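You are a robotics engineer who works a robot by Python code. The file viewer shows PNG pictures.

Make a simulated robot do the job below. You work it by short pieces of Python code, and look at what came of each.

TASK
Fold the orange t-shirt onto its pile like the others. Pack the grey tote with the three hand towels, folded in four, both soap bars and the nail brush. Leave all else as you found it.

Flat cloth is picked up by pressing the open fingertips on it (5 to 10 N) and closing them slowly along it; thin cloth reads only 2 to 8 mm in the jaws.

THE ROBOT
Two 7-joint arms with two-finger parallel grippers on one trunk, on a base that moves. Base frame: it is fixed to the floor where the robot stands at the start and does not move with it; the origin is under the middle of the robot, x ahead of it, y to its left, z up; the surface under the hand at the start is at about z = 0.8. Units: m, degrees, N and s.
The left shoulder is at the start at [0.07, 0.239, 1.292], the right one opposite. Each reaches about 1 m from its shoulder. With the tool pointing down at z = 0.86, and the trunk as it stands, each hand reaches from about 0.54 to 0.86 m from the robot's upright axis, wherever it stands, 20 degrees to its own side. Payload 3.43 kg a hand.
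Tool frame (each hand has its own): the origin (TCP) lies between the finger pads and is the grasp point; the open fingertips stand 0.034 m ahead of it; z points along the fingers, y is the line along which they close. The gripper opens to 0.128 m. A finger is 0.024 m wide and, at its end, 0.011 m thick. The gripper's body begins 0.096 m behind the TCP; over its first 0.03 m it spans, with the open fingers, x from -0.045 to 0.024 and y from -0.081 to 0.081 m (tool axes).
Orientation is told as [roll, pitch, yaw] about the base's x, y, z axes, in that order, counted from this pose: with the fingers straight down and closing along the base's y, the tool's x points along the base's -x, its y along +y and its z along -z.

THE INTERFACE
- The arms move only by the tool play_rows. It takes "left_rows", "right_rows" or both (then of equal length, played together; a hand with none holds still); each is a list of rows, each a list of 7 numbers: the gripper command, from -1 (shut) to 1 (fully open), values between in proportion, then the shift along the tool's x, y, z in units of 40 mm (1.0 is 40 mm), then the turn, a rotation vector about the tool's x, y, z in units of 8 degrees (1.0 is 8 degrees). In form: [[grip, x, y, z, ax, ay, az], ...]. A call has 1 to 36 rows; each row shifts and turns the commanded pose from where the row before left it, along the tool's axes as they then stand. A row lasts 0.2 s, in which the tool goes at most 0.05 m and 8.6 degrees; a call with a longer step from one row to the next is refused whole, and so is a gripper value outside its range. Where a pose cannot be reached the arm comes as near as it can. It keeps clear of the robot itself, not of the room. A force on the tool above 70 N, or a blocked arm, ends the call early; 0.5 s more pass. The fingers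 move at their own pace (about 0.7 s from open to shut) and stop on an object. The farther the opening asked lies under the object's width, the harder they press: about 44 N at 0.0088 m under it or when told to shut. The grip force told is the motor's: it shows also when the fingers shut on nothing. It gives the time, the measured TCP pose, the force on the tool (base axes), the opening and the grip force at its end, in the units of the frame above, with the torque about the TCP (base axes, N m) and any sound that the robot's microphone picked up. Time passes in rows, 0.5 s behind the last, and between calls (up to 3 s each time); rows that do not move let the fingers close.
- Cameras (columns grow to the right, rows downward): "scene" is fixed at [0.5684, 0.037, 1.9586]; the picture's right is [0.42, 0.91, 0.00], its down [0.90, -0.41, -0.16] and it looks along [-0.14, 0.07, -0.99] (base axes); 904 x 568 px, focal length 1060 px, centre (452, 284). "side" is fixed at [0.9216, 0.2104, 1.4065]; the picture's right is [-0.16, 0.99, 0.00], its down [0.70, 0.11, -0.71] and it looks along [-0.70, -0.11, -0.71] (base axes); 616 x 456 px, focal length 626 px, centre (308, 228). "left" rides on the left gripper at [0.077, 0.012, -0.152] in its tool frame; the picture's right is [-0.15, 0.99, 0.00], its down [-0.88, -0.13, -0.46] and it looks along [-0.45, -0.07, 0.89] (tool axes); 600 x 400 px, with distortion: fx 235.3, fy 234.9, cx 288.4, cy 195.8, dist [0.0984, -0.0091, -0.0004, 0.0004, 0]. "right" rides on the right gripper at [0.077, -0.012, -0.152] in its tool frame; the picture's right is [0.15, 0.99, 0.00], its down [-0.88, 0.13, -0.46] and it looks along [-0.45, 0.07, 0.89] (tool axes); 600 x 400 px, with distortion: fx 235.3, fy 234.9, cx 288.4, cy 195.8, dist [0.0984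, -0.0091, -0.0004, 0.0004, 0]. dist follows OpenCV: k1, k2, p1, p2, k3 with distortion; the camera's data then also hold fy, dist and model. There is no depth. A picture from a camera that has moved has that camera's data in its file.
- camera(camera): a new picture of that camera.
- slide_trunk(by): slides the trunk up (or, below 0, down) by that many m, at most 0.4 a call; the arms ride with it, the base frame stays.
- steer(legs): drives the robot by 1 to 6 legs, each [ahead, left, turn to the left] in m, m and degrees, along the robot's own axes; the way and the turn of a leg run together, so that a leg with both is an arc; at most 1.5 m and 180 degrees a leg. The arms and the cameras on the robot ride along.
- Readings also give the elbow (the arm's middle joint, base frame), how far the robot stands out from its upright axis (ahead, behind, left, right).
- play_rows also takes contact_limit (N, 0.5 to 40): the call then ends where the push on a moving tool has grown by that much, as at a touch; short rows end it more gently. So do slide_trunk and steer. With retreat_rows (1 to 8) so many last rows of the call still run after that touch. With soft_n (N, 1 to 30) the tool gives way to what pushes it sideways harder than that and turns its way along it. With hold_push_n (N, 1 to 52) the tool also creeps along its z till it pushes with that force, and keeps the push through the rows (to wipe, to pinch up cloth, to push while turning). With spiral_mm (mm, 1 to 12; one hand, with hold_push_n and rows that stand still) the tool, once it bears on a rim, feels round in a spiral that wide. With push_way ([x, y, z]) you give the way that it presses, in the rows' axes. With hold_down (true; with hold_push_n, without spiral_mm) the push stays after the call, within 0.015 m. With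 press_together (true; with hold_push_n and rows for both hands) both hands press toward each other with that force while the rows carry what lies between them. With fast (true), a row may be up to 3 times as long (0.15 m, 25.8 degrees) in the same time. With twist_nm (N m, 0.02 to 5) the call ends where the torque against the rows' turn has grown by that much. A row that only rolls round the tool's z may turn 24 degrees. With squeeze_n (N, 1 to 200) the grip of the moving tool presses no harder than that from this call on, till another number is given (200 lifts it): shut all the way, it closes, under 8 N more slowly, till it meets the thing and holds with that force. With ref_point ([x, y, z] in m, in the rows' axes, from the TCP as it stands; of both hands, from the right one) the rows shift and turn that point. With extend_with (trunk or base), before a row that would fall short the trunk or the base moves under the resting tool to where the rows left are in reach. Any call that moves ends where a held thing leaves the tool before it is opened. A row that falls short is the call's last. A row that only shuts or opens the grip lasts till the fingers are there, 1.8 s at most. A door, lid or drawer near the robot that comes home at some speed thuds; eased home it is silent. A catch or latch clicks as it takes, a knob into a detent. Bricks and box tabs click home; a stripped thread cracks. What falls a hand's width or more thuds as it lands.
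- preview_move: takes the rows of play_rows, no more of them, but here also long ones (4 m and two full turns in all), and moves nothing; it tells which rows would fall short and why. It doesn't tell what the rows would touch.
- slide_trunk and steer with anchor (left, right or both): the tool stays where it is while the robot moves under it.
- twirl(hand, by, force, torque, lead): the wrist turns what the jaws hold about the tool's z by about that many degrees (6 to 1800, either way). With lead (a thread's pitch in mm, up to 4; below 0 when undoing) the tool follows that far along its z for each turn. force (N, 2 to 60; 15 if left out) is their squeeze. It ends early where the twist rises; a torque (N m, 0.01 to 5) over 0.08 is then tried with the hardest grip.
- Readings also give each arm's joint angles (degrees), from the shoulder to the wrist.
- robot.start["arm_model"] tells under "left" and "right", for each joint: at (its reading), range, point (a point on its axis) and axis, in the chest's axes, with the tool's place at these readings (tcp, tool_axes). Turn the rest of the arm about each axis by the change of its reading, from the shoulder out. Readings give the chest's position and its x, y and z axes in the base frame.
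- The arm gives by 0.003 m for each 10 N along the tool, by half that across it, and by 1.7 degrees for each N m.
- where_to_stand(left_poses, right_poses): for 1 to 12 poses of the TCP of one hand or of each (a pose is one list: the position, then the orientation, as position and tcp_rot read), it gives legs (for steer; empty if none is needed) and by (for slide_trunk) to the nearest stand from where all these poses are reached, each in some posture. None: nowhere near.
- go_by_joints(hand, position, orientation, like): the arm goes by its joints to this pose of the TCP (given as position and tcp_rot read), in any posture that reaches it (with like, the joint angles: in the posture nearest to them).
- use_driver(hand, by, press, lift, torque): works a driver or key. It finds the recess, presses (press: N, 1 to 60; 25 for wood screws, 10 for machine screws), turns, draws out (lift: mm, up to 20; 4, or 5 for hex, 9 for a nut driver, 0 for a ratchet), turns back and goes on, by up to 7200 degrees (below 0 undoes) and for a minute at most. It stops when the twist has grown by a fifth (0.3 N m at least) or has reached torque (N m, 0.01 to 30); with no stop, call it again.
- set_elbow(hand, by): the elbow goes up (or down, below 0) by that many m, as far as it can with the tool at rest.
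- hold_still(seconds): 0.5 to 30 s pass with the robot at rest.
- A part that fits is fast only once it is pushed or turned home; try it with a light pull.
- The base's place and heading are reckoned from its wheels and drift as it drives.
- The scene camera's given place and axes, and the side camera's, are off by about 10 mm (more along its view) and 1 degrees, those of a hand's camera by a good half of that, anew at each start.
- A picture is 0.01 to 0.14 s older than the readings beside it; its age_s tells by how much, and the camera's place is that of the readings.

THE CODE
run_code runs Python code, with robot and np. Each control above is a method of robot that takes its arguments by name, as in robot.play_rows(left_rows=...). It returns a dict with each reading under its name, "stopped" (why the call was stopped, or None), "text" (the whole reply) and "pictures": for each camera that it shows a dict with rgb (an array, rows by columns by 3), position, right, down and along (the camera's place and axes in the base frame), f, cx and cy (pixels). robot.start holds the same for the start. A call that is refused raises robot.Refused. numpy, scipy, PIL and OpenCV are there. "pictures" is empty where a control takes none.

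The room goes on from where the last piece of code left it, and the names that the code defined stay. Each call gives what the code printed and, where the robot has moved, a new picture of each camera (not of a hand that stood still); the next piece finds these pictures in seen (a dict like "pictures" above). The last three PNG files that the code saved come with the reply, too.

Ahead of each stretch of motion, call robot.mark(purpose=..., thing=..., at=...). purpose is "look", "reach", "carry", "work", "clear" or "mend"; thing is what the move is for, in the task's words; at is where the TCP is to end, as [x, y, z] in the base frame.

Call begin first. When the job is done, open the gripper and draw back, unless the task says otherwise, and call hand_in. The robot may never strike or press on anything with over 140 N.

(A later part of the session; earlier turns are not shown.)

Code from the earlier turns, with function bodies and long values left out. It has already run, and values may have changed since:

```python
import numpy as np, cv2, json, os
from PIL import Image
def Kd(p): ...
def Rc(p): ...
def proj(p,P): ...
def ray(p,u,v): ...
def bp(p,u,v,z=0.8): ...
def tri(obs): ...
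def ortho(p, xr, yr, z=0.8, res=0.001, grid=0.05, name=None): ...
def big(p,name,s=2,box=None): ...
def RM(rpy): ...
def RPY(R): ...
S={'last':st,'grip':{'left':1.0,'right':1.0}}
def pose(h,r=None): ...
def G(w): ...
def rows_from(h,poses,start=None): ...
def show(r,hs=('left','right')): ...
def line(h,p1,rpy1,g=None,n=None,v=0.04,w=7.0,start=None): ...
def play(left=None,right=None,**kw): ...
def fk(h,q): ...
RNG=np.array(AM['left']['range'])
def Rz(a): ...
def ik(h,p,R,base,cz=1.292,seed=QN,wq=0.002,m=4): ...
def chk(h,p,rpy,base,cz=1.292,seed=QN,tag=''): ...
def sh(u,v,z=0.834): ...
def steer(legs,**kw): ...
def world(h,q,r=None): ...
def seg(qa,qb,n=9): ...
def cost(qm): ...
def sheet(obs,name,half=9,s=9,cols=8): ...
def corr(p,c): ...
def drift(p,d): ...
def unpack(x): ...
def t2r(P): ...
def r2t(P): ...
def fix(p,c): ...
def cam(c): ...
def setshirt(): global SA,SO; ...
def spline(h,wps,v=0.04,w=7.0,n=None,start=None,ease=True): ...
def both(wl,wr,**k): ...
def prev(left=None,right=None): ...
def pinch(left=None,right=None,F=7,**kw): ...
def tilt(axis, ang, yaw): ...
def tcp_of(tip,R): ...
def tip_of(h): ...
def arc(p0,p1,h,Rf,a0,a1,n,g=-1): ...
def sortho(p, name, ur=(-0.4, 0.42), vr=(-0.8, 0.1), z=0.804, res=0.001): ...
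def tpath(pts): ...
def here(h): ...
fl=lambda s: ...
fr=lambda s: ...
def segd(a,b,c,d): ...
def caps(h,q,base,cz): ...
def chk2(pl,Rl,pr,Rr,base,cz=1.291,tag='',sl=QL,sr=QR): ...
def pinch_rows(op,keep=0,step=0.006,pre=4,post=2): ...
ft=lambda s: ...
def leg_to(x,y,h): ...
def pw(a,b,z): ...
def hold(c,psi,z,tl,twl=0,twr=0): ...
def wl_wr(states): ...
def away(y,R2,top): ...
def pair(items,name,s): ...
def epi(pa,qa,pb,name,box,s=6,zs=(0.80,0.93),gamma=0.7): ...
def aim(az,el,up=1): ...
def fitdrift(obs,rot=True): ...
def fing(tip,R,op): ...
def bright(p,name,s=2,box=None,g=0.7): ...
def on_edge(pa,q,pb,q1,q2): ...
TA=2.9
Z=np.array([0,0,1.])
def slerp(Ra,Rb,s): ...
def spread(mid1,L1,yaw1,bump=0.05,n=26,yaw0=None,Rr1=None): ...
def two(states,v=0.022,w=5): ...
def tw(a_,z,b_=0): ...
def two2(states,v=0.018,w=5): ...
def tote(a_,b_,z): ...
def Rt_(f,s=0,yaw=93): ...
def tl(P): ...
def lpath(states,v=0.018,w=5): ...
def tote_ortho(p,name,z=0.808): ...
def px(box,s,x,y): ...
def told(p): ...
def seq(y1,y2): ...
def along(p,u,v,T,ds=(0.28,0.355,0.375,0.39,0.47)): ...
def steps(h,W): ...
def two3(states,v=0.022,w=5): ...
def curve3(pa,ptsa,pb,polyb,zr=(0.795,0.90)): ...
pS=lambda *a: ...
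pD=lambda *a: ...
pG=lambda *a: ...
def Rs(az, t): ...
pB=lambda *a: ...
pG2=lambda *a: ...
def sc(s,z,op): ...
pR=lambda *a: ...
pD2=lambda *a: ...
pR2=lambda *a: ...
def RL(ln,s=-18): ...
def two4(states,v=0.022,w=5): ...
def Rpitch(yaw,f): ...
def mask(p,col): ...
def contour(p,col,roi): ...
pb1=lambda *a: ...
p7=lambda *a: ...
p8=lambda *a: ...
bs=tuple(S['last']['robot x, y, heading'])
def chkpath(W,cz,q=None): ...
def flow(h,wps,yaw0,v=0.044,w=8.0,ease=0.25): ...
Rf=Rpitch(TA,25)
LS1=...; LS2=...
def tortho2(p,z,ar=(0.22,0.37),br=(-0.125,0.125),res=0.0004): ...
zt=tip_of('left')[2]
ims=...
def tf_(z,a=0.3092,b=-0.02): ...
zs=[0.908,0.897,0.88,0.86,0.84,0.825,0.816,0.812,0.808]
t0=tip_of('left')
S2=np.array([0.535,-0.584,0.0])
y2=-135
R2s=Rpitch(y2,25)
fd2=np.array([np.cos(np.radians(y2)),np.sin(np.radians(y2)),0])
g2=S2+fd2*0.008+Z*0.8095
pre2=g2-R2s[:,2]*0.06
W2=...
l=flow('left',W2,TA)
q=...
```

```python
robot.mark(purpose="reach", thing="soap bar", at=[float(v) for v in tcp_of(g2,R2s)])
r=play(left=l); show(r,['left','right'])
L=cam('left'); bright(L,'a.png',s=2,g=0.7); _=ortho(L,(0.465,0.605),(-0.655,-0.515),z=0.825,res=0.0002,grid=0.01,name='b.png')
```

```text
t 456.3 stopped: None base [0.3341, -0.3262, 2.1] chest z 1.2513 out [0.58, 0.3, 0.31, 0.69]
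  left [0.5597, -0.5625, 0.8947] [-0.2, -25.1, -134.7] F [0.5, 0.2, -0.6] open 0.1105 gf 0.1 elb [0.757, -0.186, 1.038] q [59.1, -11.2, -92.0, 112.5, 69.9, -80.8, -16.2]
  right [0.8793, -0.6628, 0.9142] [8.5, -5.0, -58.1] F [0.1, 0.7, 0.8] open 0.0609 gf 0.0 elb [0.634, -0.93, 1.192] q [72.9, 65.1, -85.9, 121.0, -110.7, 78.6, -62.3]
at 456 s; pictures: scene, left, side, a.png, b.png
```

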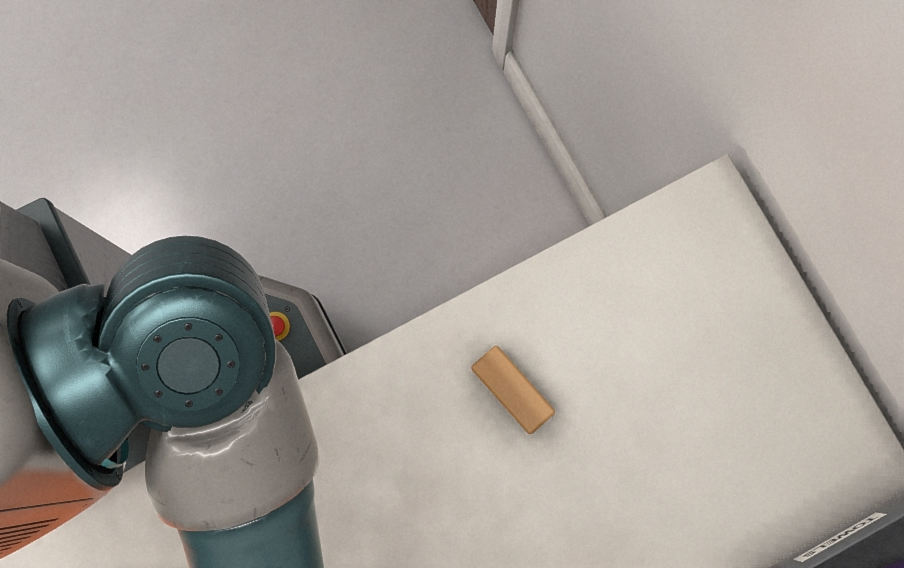

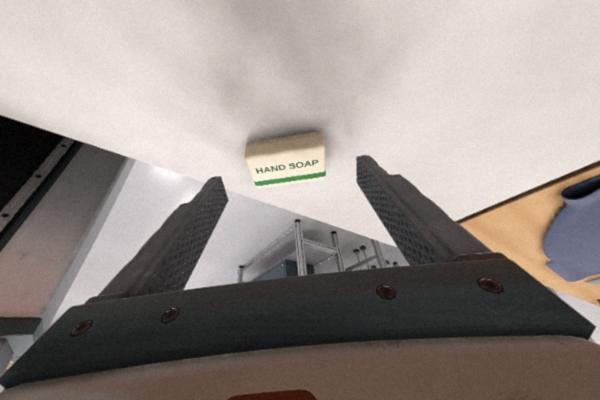

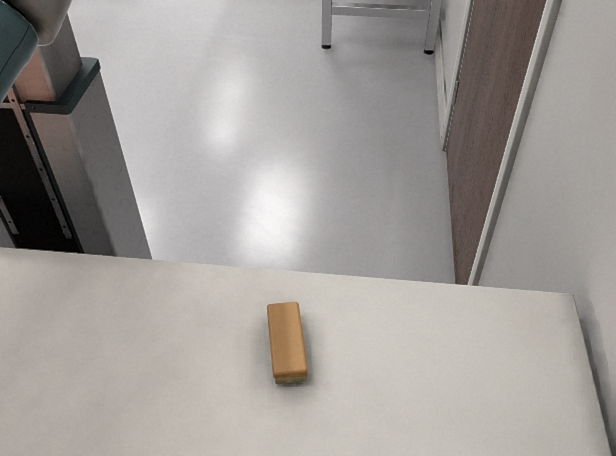

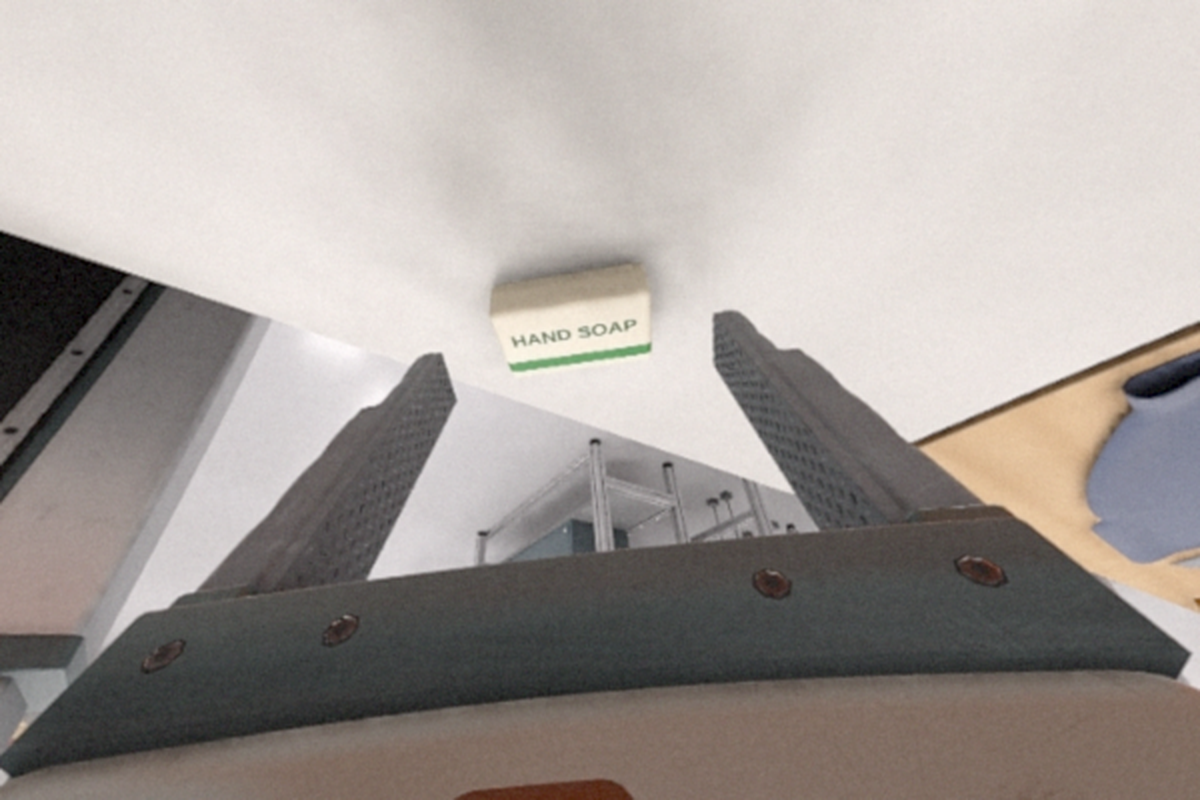

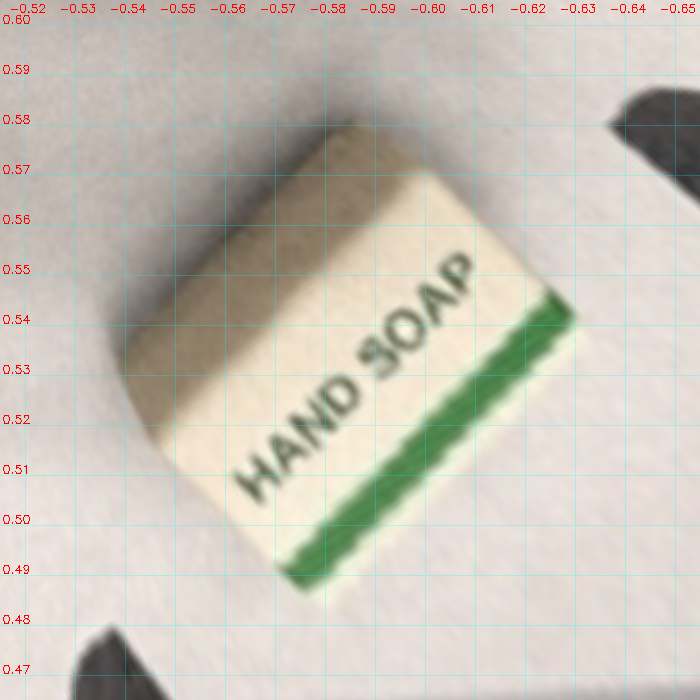

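```python
print(pose('left'), fd2, TA)
print(list(seen.keys()))
```

```text
(array([ 0.5597, -0.5625,  0.8947]), array([[ 0.637 ,  0.7098, -0.3009],
       [ 0.6437, -0.7044, -0.2991],
       [-0.4242, -0.0032, -0.9056]])) [-0.7071 -0.7071  0.    ] 2.9
['scene', 'right', 'left', 'side']
at 456 s; pictures: none, as the robot has not moved
```

```python
S2=np.array([0.527,-0.5895,0]); g2=S2+fd2*0.008+Z*0.8095
print(g2, tip_of('left'))
robot.mark(purpose='reach',thing='second soap bar',at=[float(v) for v in tcp_of(g2,R2s)])
l=tpath([here('left'),(g2-R2s[:,2]*0.025,R2s,0.10,2),(g2,R2s,0.094,2),(g2,R2s,0,1),(g2,R2s,0,3)])
if prev(left=l):
    r=play(left=l,squeeze_n=22); show(r,['left'])
```

```text
[ 0.5213 -0.5952  0.8095] [ 0.5495 -0.5727  0.8639]
every row is in reach
t 459.0 stopped: None base [0.3341, -0.3262, 2.1] chest z 1.2513 out [0.58, 0.3, 0.31, 0.69]
  left [0.5318, -0.5842, 0.8397] [-0.2, -24.8, -134.9] F [0.3, 0.3, -0.3] open 0.0794 gf 21.4 elb [0.732, -0.205, 1.009] q [54.2, -13.7, -98.2, 107.4, 64.1, -77.3, -17.1]
at 459 s; pictures: scene, left, side
```

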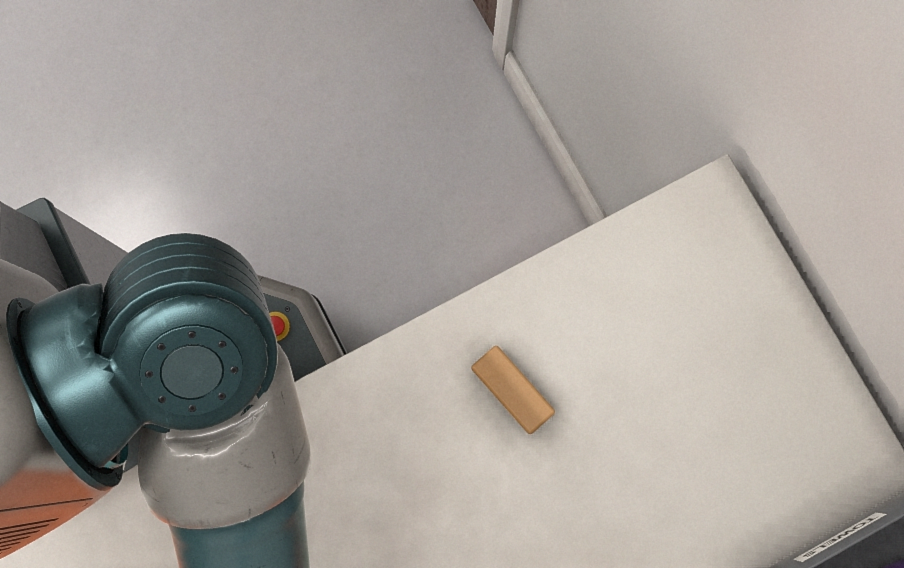

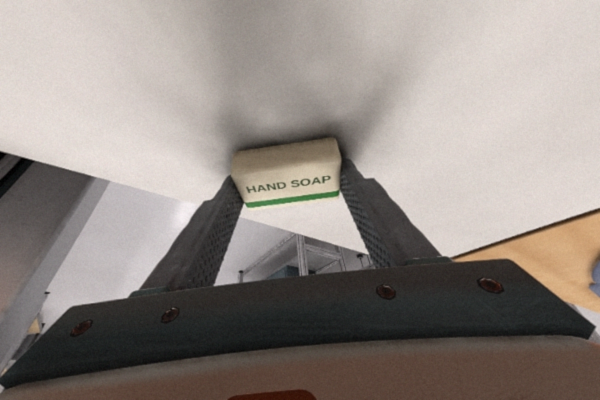

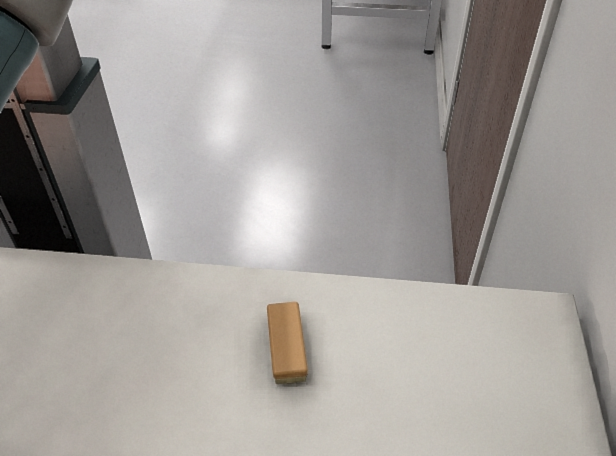

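```python
t0=tip_of('left')
wp=[(t0+np.array([0.012,0.012,0.05]),-135,R2s,None),
    (np.array([0.66,-0.45,0.935]),-112,Rpitch(-112,25),None),
    (np.array([0.88,-0.12,0.995]),-55,Rpitch(-55,25),None),
    (np.array([1.04,0.27,0.985]),-8,Rpitch(-8,25),None),
    (tote(0.304,-0.02,0.918),TA,Rf,None)]
print(tote(0.304,-0.02,0.918), tf_(0.84))
l=flow('left',wp,-135)
print(len(l)); print(steps('left',l))
for p,R,g in l: print(np.round(p+R[:,2]*0.034,3), np.round(RPY(R),1), g)
ok=prev(left=l) if len(l)<=36 else None
```

```text
[1.1016 0.3621 0.918 ] [1.1068 0.3624 0.84  ]
29
(np.float64(0.0451), np.float64(6.75))
[ 0.525 -0.591  0.829] [  -0.1  -24.9 -134.9] -1.0
[ 0.539 -0.577  0.868] [   0.   -25.  -134.7] -1.0
[ 0.564 -0.552  0.891] [   0.   -25.  -131.2] -1.0
[ 0.594 -0.522  0.908] [   0.   -25.  -125.7] -1.0
[ 0.622 -0.493  0.92 ] [   0.  -25. -120.] -1.0
[ 0.651 -0.461  0.931] [   0.  -25. -114.] -1.0
[ 0.677 -0.428  0.942] [   0.   -25.  -108.2] -1.0
[ 0.704 -0.394  0.952] [   0.   -25.  -102.1] -1.0
[ 0.729 -0.361  0.961] [  0.  -25.  -95.9] -1.0
[ 0.754 -0.326  0.969] [ -0.  -25.  -89.6] -1.0
[ 0.779 -0.289  0.977] [  0.  -25.  -82.8] -1.0
[ 0.803 -0.253  0.984] [  0.  -25.  -76.4] -1.0
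[ 0.826 -0.216  0.989] [  0.  -25.  -70.1] -1.0
[ 0.849 -0.177  0.993] [  0.  -25.  -63.7] -1.0
[ 0.871 -0.138  0.995] [  0.  -25.  -57.6] -1.0
[ 0.891 -0.098  0.995] [  0.  -25.  -51.9] -1.0
[ 0.909 -0.059  0.995] [  0.  -25.  -46.6] -1.0
[ 0.926 -0.016  0.994] [ -0.  -25.  -41.2] -1.0
[0.941 0.024 0.994] [  0.  -25.  -36.3] -1.0
[0.956 0.066 0.993] [  0.  -25.  -31.4] -1.0
[0.972 0.108 0.992] [ -0.  -25.  -26.5] -1.0
[0.987 0.149 0.991] [  0.  -25.  -21.8] -1.0
[1.003 0.191 0.989] [  0.  -25.  -17.1] -1.0
[1.021 0.232 0.987] [ -0.  -25.  -12.5] -1.0
[1.041 0.271 0.985] [  0.  -25.   -7.9] -1.0
[1.062 0.307 0.97 ] [ -0.  -25.   -3.7] -1.0
[1.082 0.336 0.944] [ -0.  -25.   -0.1] -1.0
[1.096 0.355 0.926] [  0. -25.   2.] -1.0
[1.102 0.362 0.918] [  0.  -25.    2.9] -1.0
every row is in reach
at 459 s; pictures: scene, side
```

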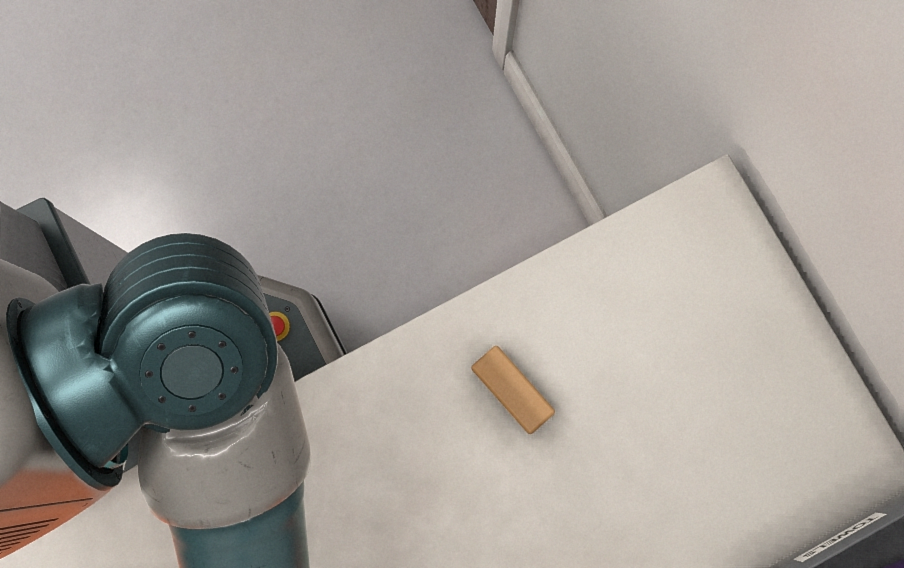

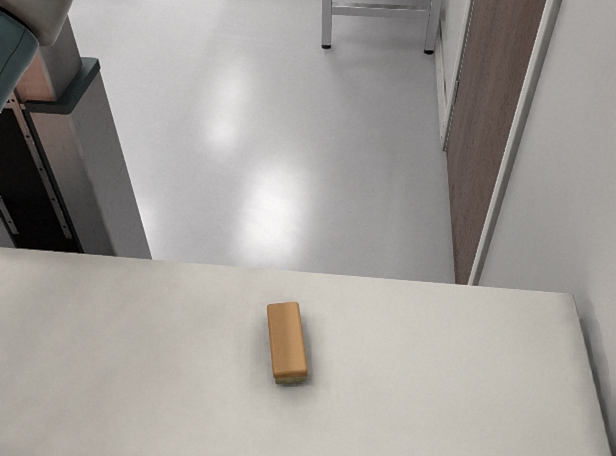

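```python
robot.mark(purpose='carry',thing='second soap bar',at=[float(v) for v in tcp_of(tf_(0.838),Rf)])
r=play(left=l); show(r,['left'])
L=cam('left')
im=tortho2(L,0.83); im2=tortho2(L,0.888)
from PIL import Image
print(type(im))
def toI(x): return x if isinstance(x,Image.Image) else Image.fromarray(x)
a_,b_=toI(im),toI(im2)
W_=Image.new('RGB',(a_.width,a_.height+b_.height)); W_.paste(a_,(0,0)); W_.paste(b_,(0,a_.height)); W_.save('s2o.png')
print(tl(tip_of('left')))
```

```text
t 466.0 stopped: None base [0.3341, -0.3262, 2.1] chest z 1.2515 out [0.8, 0.3, 0.72, 0.69]
  left [1.089, 0.3607, 0.9459] [-0.2, -25.1, 2.7] F [-0.8, -1.1, 0.5] open 0.0794 gf 21.0 elb [0.668, 0.237, 1.164] q [69.2, 50.0, -55.1, 41.4, 73.4, -67.4, -13.9]
<class 'numpy.ndarray'>
[ 0.3058 -0.0204  0.9151]
at 466 s; pictures: scene, left, side, s2o.png
```

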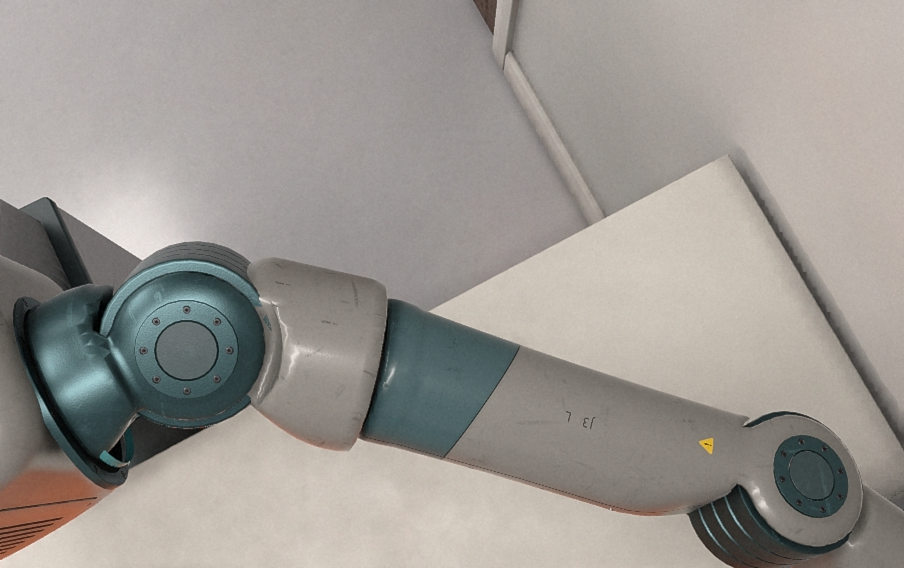

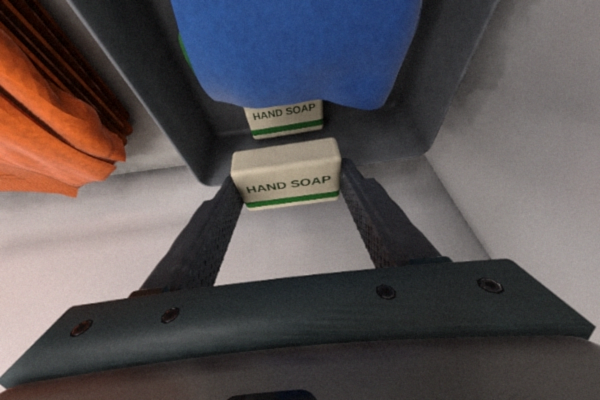

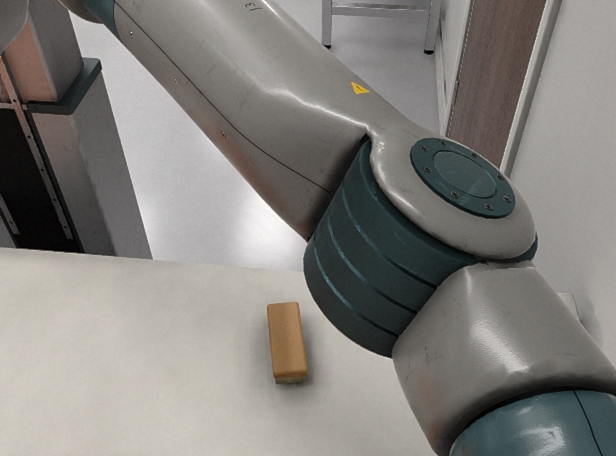

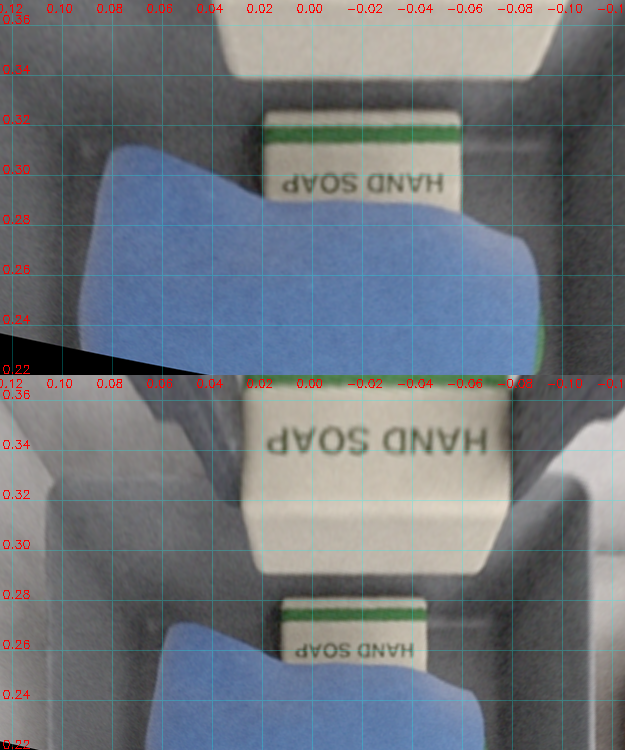

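```python
zt=tip_of('left')[2]+0.0160
a_=toI(tortho2(L,zt,ar=(0.25,0.35),br=(-0.09,0.05),res=0.0002)); b_=toI(tortho2(L,0.8295,ar=(0.25,0.35),br=(-0.09,0.05),res=0.0002))
W_=Image.new('RGB',(a_.width,a_.height+b_.height)); W_.paste(a_,(0,0)); W_.paste(b_,(0,a_.height)); W_.save('s2o.png')
```

```text
at 466 s; pictures: s2o.png
```

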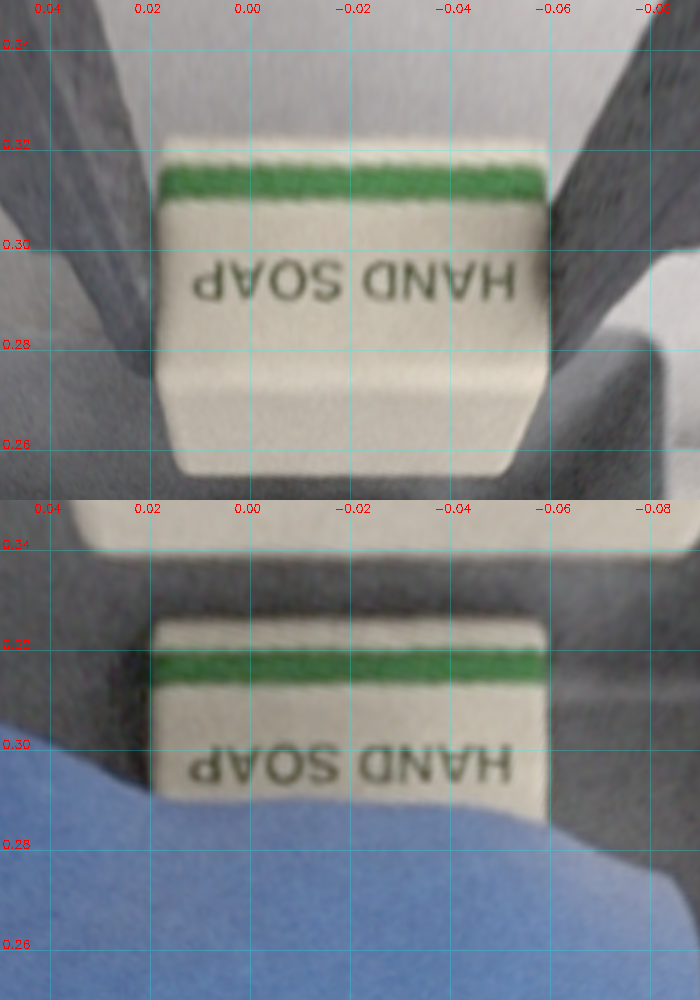

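```python
l=tpath([here('left'),(tf_(0.895,0.3085,-0.0195),Rf,0,2),(tf_(0.85,0.3085,-0.0195),Rf,0,4),(tf_(0.834,0.3085,-0.0195),Rf,0,5)])
if prev(left=l):
    r=play(left=l,contact_limit=4); show(r,['left']); print(tl(tip_of('left')))
```

```text
every row is in reach
t 470.2 stopped: stopped in row 11 (left hand): the force on the tool changed by as much as was asked; the commanded pose now lies on the row's line, as far along as the tool got base [0.3341, -0.3262, 2.1] chest z 1.2514 out [0.81, 0.3, 0.72, 0.69]
  left [1.0917, 0.3612, 0.8697] [-0.2, -24.9, 3.1] F [-1.0, -0.8, 0.9] open 0.0794 gf 22.2 elb [0.687, 0.21, 1.134] q [65.1, 44.8, -52.9, 30.9, 73.8, -60.6, -20.4]
[ 0.3084 -0.02    0.8389]
at 470 s; pictures: scene, left, side
```

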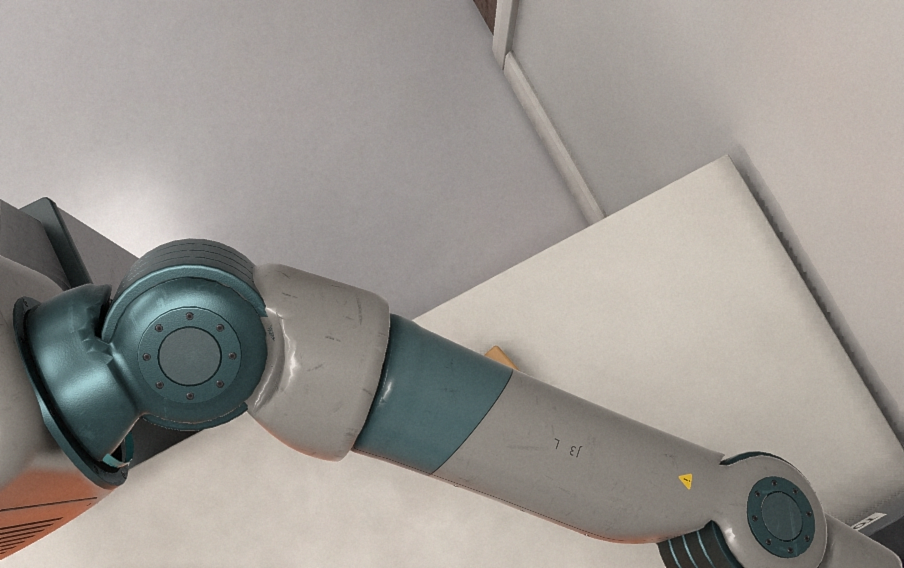

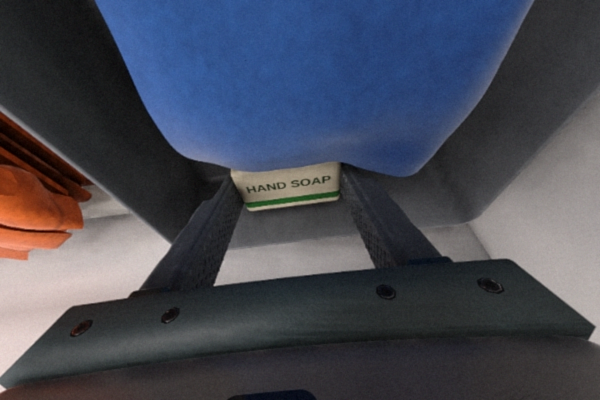

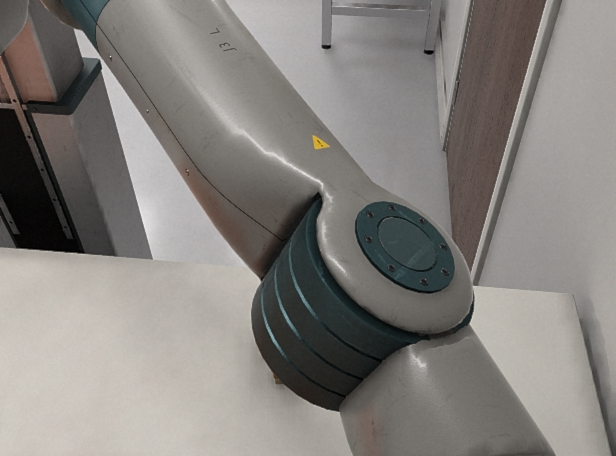

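```python
t0=tip_of('left'); Rn=pose('left')[1]
robot.mark(purpose='clear',thing='second soap bar',at=[float(v) for v in tcp_of(t0+Z*0.095,Rf)])
l=tpath([here('left'),(t0,Rn,0.090,1),(t0,Rn,0.090,1),(t0+Z*0.025,Rf,0.090,2),(t0+Z*0.095,Rf,0.090,2)])
if prev(left=l):
    r=play(left=l); show(r,['left']); print(tl(tip_of('left')))
    L=cam('left')
    a_=toI(tortho2(L,0.8545,ar=(0.22,0.37))); a_.save('s2o.png')
```

```text
every row is in reach
t 472.2 stopped: None base [0.3341, -0.3262, 2.1] chest z 1.2515 out [0.81, 0.3, 0.72, 0.69]
  left [1.0911, 0.3611, 0.9645] [0.2, -24.9, 2.9] F [-0.8, -1.2, 1.1] open 0.0904 gf 0.0 elb [0.671, 0.236, 1.169] q [70.0, 49.7, -52.6, 41.8, 70.6, -69.9, -13.2]
[ 0.3078 -0.0198  0.9337]
at 472 s; pictures: scene, left, side, s2o.png
```

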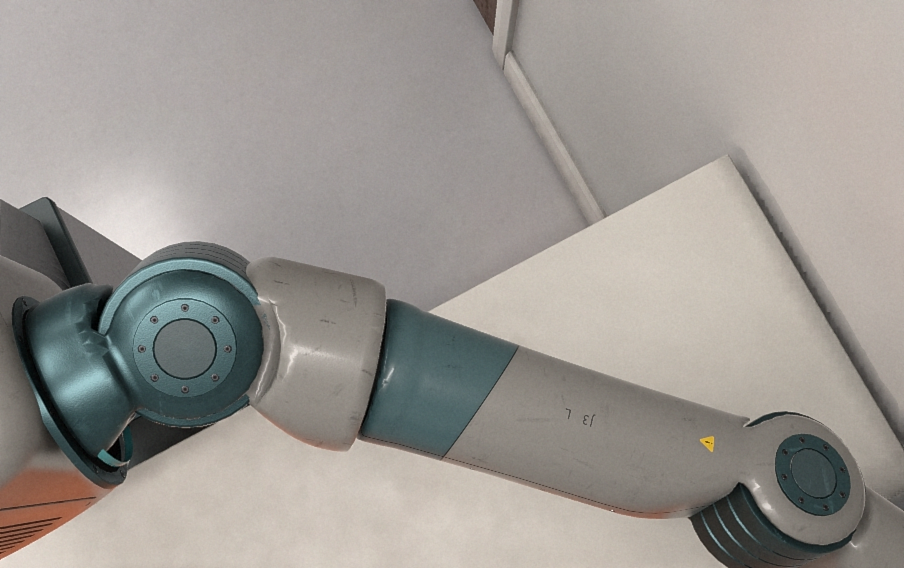

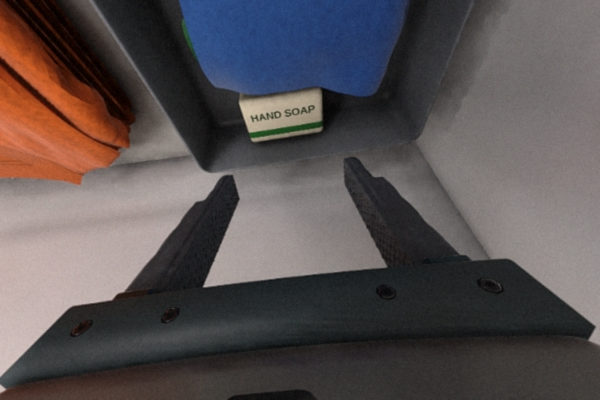

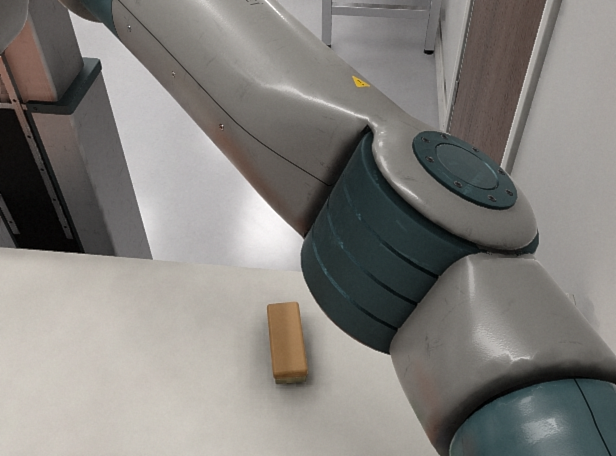

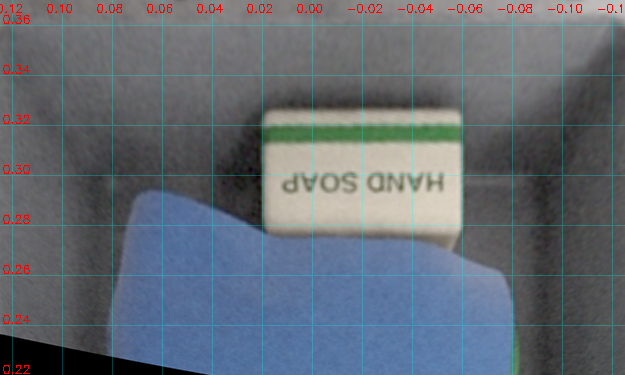

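```python
print(S['last']['chest position'], bs)
print(tote(0.0235,0.02,0.82))
```

```text
[0.3428, -0.3269, 1.2515] (0.3341, -0.3262, 2.1)
[0.8194 0.3874 0.82  ]
at 472 s; pictures: none, as the robot has not moved
```

```python
BR=np.array([0.516,0.1265,0.0])
q0=np.array(S['last']['left_joint angles'])
for cz in (1.25,1.30,1.35,1.39,1.42):
  for lean in (0,-10,10):
    out=[]
    Rb=Rpitch(-75,lean); Rn_=Rpitch(TA,lean)
    seed=np.array([30,40,-40,120,40,-40,-20.])
    for tp,R in ((BR+Z*0.81,Rb),(BR+Z*0.89,Rb),(tote(0.0235,0.02,0.93),Rn_),(tote(0.0235,0.02,0.815),Rn_)):
        q,e,ea,el=ik('left',tcp_of(tp,R),R,bs,cz,q0,m=1)
        out.append((np.round(q).astype(int).tolist(),round(e,3),np.round(el,2).tolist()))
    print(cz,lean)
    for o in out: print('   ',o)
print(RNG)
```

```text
1.25 0
    ([32, 101, -85, 143, 54, -52, -23], np.float64(0.013), [0.36, 0.35, 1.29])
    ([34, 111, -73, 143, 81, -53, -42], np.float64(0.028), [0.32, 0.33, 1.36])
    ([59, 79, -59, 80, 85, -90, 0], np.float64(0.0), [0.48, 0.34, 1.21])
    ([49, 75, -63, 75, 84, -76, -1], np.float64(0.0), [0.49, 0.33, 1.17])
1.25 -10
    ([9, 93, -58, 143, 54, -68, -17], np.float64(0.026), [0.4, 0.35, 1.25])
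    ([7, 106, -46, 143, 78, -63, -29], np.float64(0.04), [0.39, 0.34, 1.35])
    ([63, 72, -60, 71, 80, -102, -3], np.float64(0.0), [0.53, 0.32, 1.19])
    ([53, 68, -62, 65, 80, -89, -5], np.float64(0.0), [0.54, 0.31, 1.15])
1.25 10
    ([41, 106, -96, 142, 56, -41, -31], np.float64(0.0), [0.32, 0.34, 1.31])
    ([50, 115, -89, 143, 85, -49, -52], np.float64(0.012), [0.26, 0.32, 1.35])
    ([57, 86, -63, 88, 88, -75, 2], np.float64(0.0), [0.44, 0.35, 1.23])
    ([47, 82, -66, 83, 87, -60, 1], np.float64(0.0), [0.45, 0.34, 1.2])
1.3 0
    ([34, 94, -94, 142, 38, -55, -12], np.float64(0.0), [0.38, 0.35, 1.3])
    ([30, 105, -78, 143, 64, -51, -30], np.float64(0.02), [0.35, 0.34, 1.37])
    ([55, 78, -61, 79, 84, -83, 0], np.float64(0.0), [0.48, 0.34, 1.25])
    ([45, 72, -63, 71, 83, -71, -3], np.float64(0.0), [0.5, 0.32, 1.2])
1.3 -10
    ([27, 87, -84, 143, 39, -71, -8], np.float64(0.009), [0.41, 0.35, 1.25])
    ([2, 98, -47, 143, 63, -65, -21], np.float64(0.032), [0.4, 0.35, 1.34])
    ([59, 71, -61, 69, 80, -96, -3], np.float64(0.0), [0.53, 0.32, 1.23])
    ([50, 65, -62, 60, 79, -85, -7], np.float64(0.0), [0.55, 0.3, 1.18])
1.3 10
    ([36, 100, -98, 137, 47, -37, -24], np.float64(0.0), [0.35, 0.35, 1.33])
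    ([42, 110, -92, 143, 67, -42, -39], np.float64(0.004), [0.3, 0.33, 1.38])
    ([53, 85, -65, 87, 87, -68, 2], np.float64(0.0), [0.44, 0.35, 1.27])
    ([42, 79, -66, 79, 86, -56, 0], np.float64(0.0), [0.47, 0.34, 1.23])
1.35 0
    ([28, 89, -93, 136, 32, -52, -8], np.float64(0.0), [0.4, 0.35, 1.31])
    ([34, 98, -89, 143, 47, -53, -18], np.float64(0.008), [0.36, 0.35, 1.37])
    ([51, 76, -62, 76, 84, -78, -1], np.float64(0.0), [0.49, 0.33, 1.28])
    ([41, 69, -62, 65, 82, -67, -5], np.float64(0.0), [0.51, 0.31, 1.22])
1.35 -10
    ([26, 82, -90, 139, 30, -71, -3], np.float64(0.0), [0.42, 0.34, 1.27])
    ([17, 91, -69, 143, 48, -70, -13], np.float64(0.02), [0.4, 0.35, 1.33])
    ([55, 69, -62, 66, 80, -91, -4], np.float64(0.0), [0.54, 0.31, 1.26])
    ([47, 61, -61, 54, 78, -80, -10], np.float64(0.0), [0.56, 0.29, 1.2])
1.35 10
    ([30, 93, -97, 131, 39, -34, -18], np.float64(0.0), [0.38, 0.35, 1.34])
    ([39, 103, -97, 140, 52, -39, -28], np.float64(0.0), [0.34, 0.34, 1.4])
    ([48, 83, -66, 84, 87, -62, 1], np.float64(0.0), [0.45, 0.34, 1.31])
    ([37, 75, -65, 74, 85, -52, -2], np.float64(0.0), [0.48, 0.33, 1.25])
1.39 0
    ([24, 84, -92, 131, 29, -50, -7], np.float64(0.0), [0.41, 0.34, 1.32])
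    ([32, 93, -94, 141, 37, -54, -11], np.float64(0.0), [0.38, 0.35, 1.38])
    ([47, 74, -63, 73, 84, -74, -2], np.float64(0.0), [0.5, 0.33, 1.3])
    ([38, 65, -60, 60, 81, -65, -8], np.float64(0.0), [0.53, 0.3, 1.24])
1.39 -10
    ([23, 78, -90, 133, 27, -68, -3], np.float64(0.0), [0.43, 0.33, 1.28])
    ([28, 86, -88, 143, 36, -72, -6], np.float64(0.005), [0.41, 0.35, 1.34])
    ([52, 67, -62, 63, 80, -87, -6], np.float64(0.0), [0.55, 0.31, 1.28])
    ([45, 57, -60, 47, 77, -77, -13], np.float64(0.0), [0.58, 0.27, 1.22])
1.39 10
    ([25, 88, -95, 126, 35, -32, -14], np.float64(0.0), [0.4, 0.35, 1.35])
    ([35, 98, -98, 136, 45, -37, -22], np.float64(0.0), [0.36, 0.35, 1.41])
    ([44, 81, -67, 81, 86, -58, 1], np.float64(0.0), [0.46, 0.34, 1.33])
    ([33, 71, -62, 69, 84, -50, -4], np.float64(0.0), [0.49, 0.32, 1.26])
1.42 0
    ([20, 81, -90, 126, 28, -49, -6], np.float64(0.0), [0.42, 0.34, 1.33])
    ([29, 90, -93, 137, 33, -53, -9], np.float64(0.0), [0.4, 0.35, 1.39])
    ([45, 72, -63, 70, 83, -71, -3], np.float64(0.0), [0.5, 0.32, 1.32])
    ([37, 61, -59, 55, 81, -63, -10], np.float64(0.0), [0.53, 0.29, 1.25])
1.42 -10
    ([21, 76, -90, 129, 26, -66, -2], np.float64(0.0), [0.43, 0.33, 1.29])
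    ([27, 83, -90, 140, 31, -71, -3], np.float64(0.0), [0.42, 0.34, 1.35])
    ([49, 65, -62, 59, 79, -84, -7], np.float64(0.0), [0.55, 0.3, 1.3])
    ([44, 53, -59, 40, 76, -75, -17], np.float64(0.0), [0.59, 0.25, 1.23])
1.42 10
    ([21, 85, -92, 122, 32, -31, -12], np.float64(0.0), [0.4, 0.34, 1.35])
    ([31, 94, -98, 133, 40, -35, -19], np.float64(0.0), [0.38, 0.35, 1.42])
    ([42, 78, -66, 79, 86, -55, 0], np.float64(0.0), [0.47, 0.34, 1.34])
    ([31, 67, -60, 64, 84, -48, -7], np.float64(0.0), [0.49, 0.31, 1.27])
[[ -66.  170.]
 [ -23.  147.]
 [-147.  147.]
 [   2.  144.]
 [-164.  164.]
 [-115.  115.]
 [-172.  172.]]
at 472 s; pictures: none, as the robot has not moved
```

```python
Rb=Rpitch(-75,0)
robot.mark(purpose='reach',thing='nail brush',at=[float(v) for v in tcp_of(BR+Z*0.81,Rb)])
r=robot.slide_trunk(by=0.15); S['last']=r; show(r)
Lhi=cam('left')
cz=r['chest position'][2]
wp=[(np.array([0.80,0.29,1.0]),-28,Rpitch(-28,14),0.11),
    (np.array([0.58,0.16,0.895]),-66,Rpitch(-66,3),0.122),
    (BR+Z*0.858,-75,Rb,0.122)]
l=flow('left',wp,TA); print(len(l),steps('left',l))
chkpath(l,cz)
for p,R,g in l: print(np.round(p+R[:,2]*0.034,3), np.round(RPY(R),1), round(g,2))
ok=prev(left=l)
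bright(Lhi,'hi.png',2)
```

```text
t 474.7 stopped: None base [0.3341, -0.3262, 2.1] chest z 1.4021 out [0.81, 0.3, 0.72, 0.69]
  left [1.0916, 0.3605, 1.1139] [0.2, -25.0, 2.9] F [-0.9, -1.1, 1.0] open 0.0904 gf 0.0 elb [0.669, 0.238, 1.321] q [70.3, 50.1, -54.2, 42.2, 71.7, -69.3, -12.8]
  right [0.8796, -0.6615, 1.064] [8.4, -5.0, -58.1] F [-0.3, 0.7, 0.5] open 0.0609 gf 0.0 elb [0.632, -0.931, 1.343] q [72.7, 65.3, -86.0, 121.1, -110.8, 78.3, -62.4]
18 (np.float64(0.0415), np.float64(6.22))
[(48.0, -70.0, 0.0, 0.257), (59.0, -71.0, 0.0, 0.283), (68.0, -71.0, 0.0, 0.303), (75.0, -69.0, 0.0, 0.318), (82.0, -67.0, 0.0, 0.33), (88.0, -65.0, 0.0, 0.338), (93.0, -62.0, 0.0, 0.344), (99.0, -59.0, 0.0, 0.348), (104.0, -56.0, 0.0, 0.349), (109.0, -53.0, 0.0, 0.35), (114.0, -51.0, 0.0, 0.35), (119.0, -49.0, 0.0, 0.35), (123.0, -48.0, 0.0, 0.35), (127.0, -48.0, 0.0, 0.35), (131.0, -49.0, 0.0, 0.35), (134.0, -50.0, 0.0, 0.349), (135.0, -51.0, 0.0, 0.348), (136.0, -52.0, 0.0, 0.348)]
[1.086 0.359 1.079] [  0.2 -24.3   1.4] 0.43
[1.045 0.354 1.071] [  0.2 -23.   -1.7] 0.46
[1.005 0.347 1.061] [  0.1 -21.6  -5.3] 0.5
[0.965 0.339 1.051] [  0.1 -20.2  -9.1] 0.54
[0.926 0.329 1.04 ] [  0.1 -18.8 -13.1] 0.58
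[0.887 0.318 1.029] [  0.1 -17.3 -17.3] 0.62
[0.849 0.307 1.017] [  0.  -15.9 -21.8] 0.66
[0.811 0.294 1.004] [  0.  -14.4 -26.6] 0.71
[0.774 0.28  0.99 ] [  0.  -12.8 -31.6] 0.74
[0.739 0.262 0.976] [  0.  -11.1 -37.4] 0.77
[0.705 0.241 0.96 ] [  0.   -9.5 -43.4] 0.8
[0.674 0.22  0.944] [  0.   -7.9 -49.4] 0.82
[0.642 0.199 0.928] [  0.   -6.3 -55.3] 0.85
[0.611 0.178 0.911] [  0.   -4.6 -61. ] 0.88
[0.579 0.159 0.894] [  0.   -2.9 -66.2] 0.91
[0.546 0.142 0.876] [  0.   -1.4 -70.9] 0.91
[0.526 0.131 0.864] [  0.   -0.5 -73.7] 0.91
[0.516 0.126 0.858] [  0.   0. -75.] 0.91
every row is in reach
at 475 s; pictures: scene, right, left, side, hi.png
```

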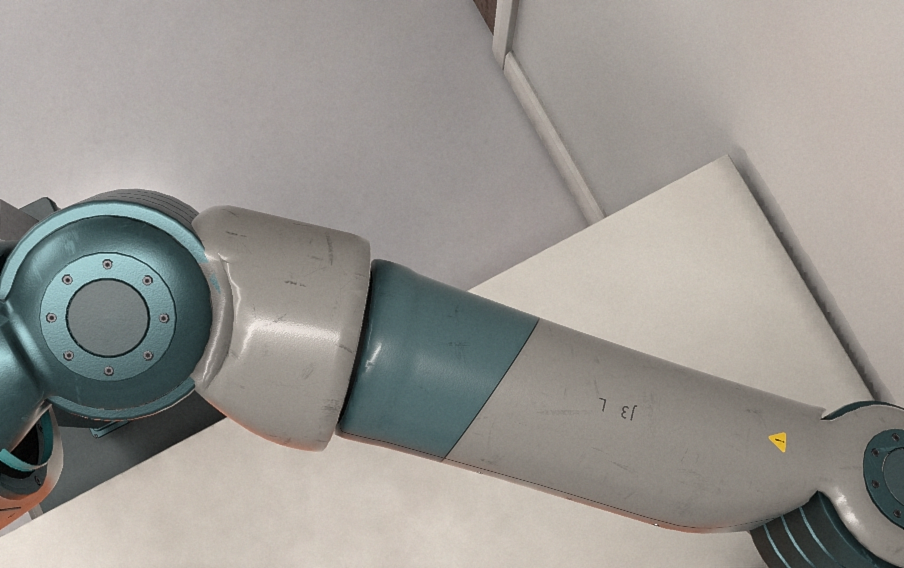

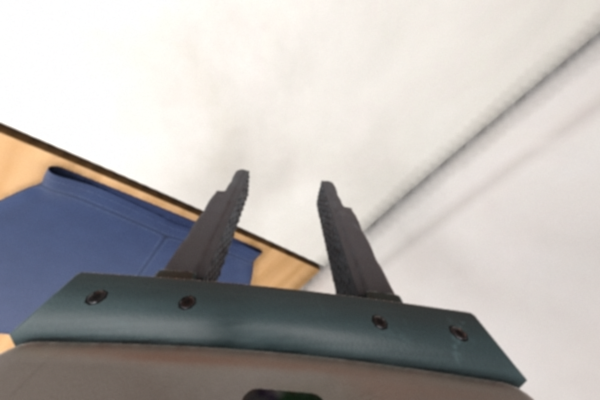

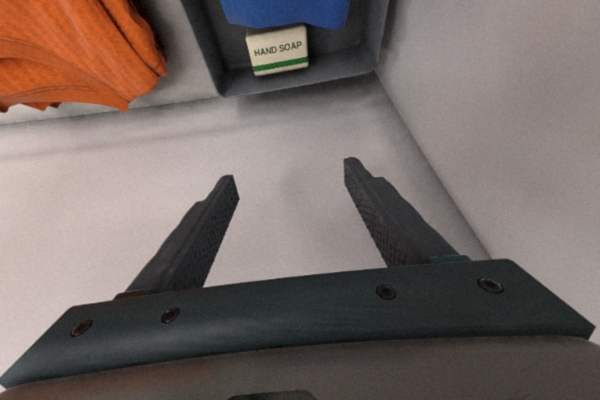

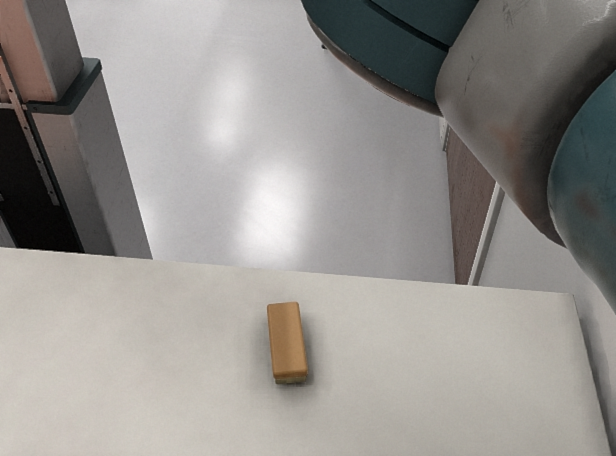

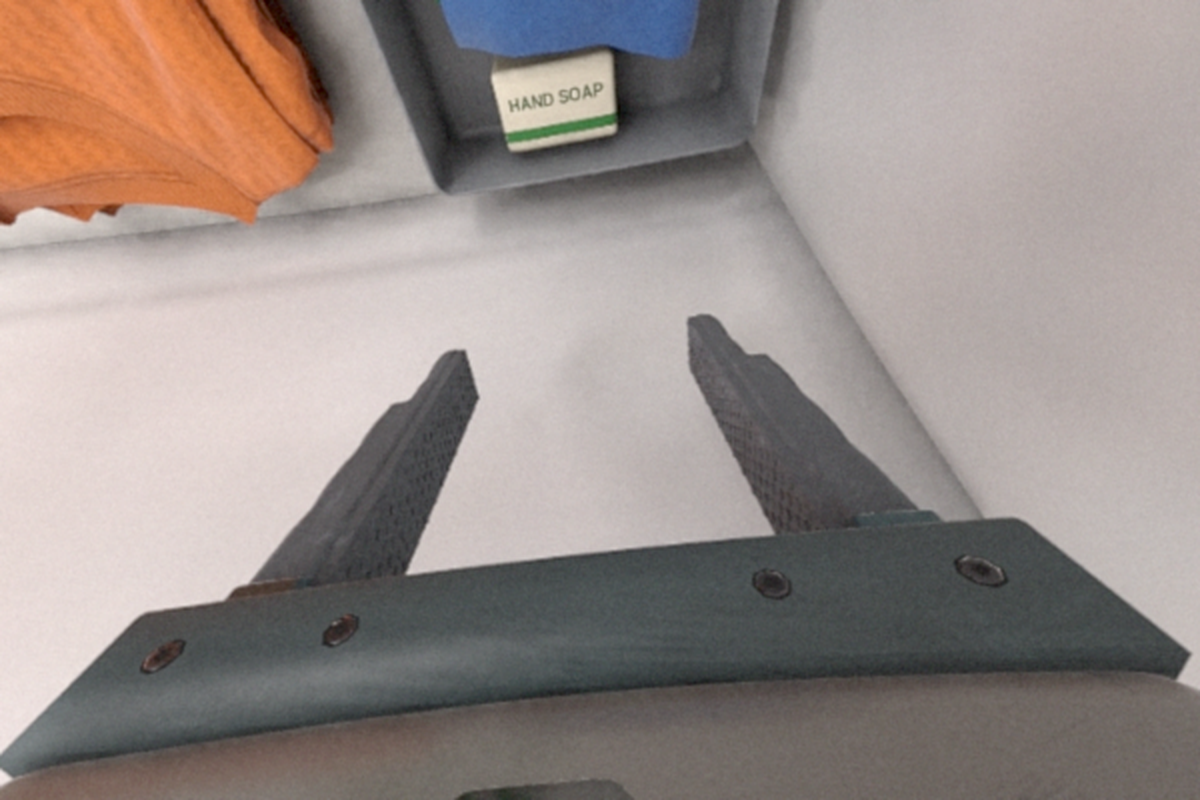

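```python
r=play(left=l); show(r,['left'])
L=cam('left')
im=ortho(L,(0.44,0.60),(0.05,0.21),z=0.828,res=0.00025,grid=0.02,name='br.png')
print(tip_of('left'))
```

```text
t 479.5 stopped: None base [0.3341, -0.3262, 2.1] chest z 1.4021 out [0.58, 0.3, 0.74, 0.69]
  left [0.5156, 0.1278, 0.8922] [0.2, -0.3, -74.8] F [-0.6, -0.2, 0.3] open 0.1204 gf 0.1 elb [0.396, 0.342, 1.363] q [10.5, 88.7, -76.1, 134.6, 31.9, -50.4, -9.0]
[0.5158 0.1277 0.8582]
at 480 s; pictures: scene, left, side, br.png
```

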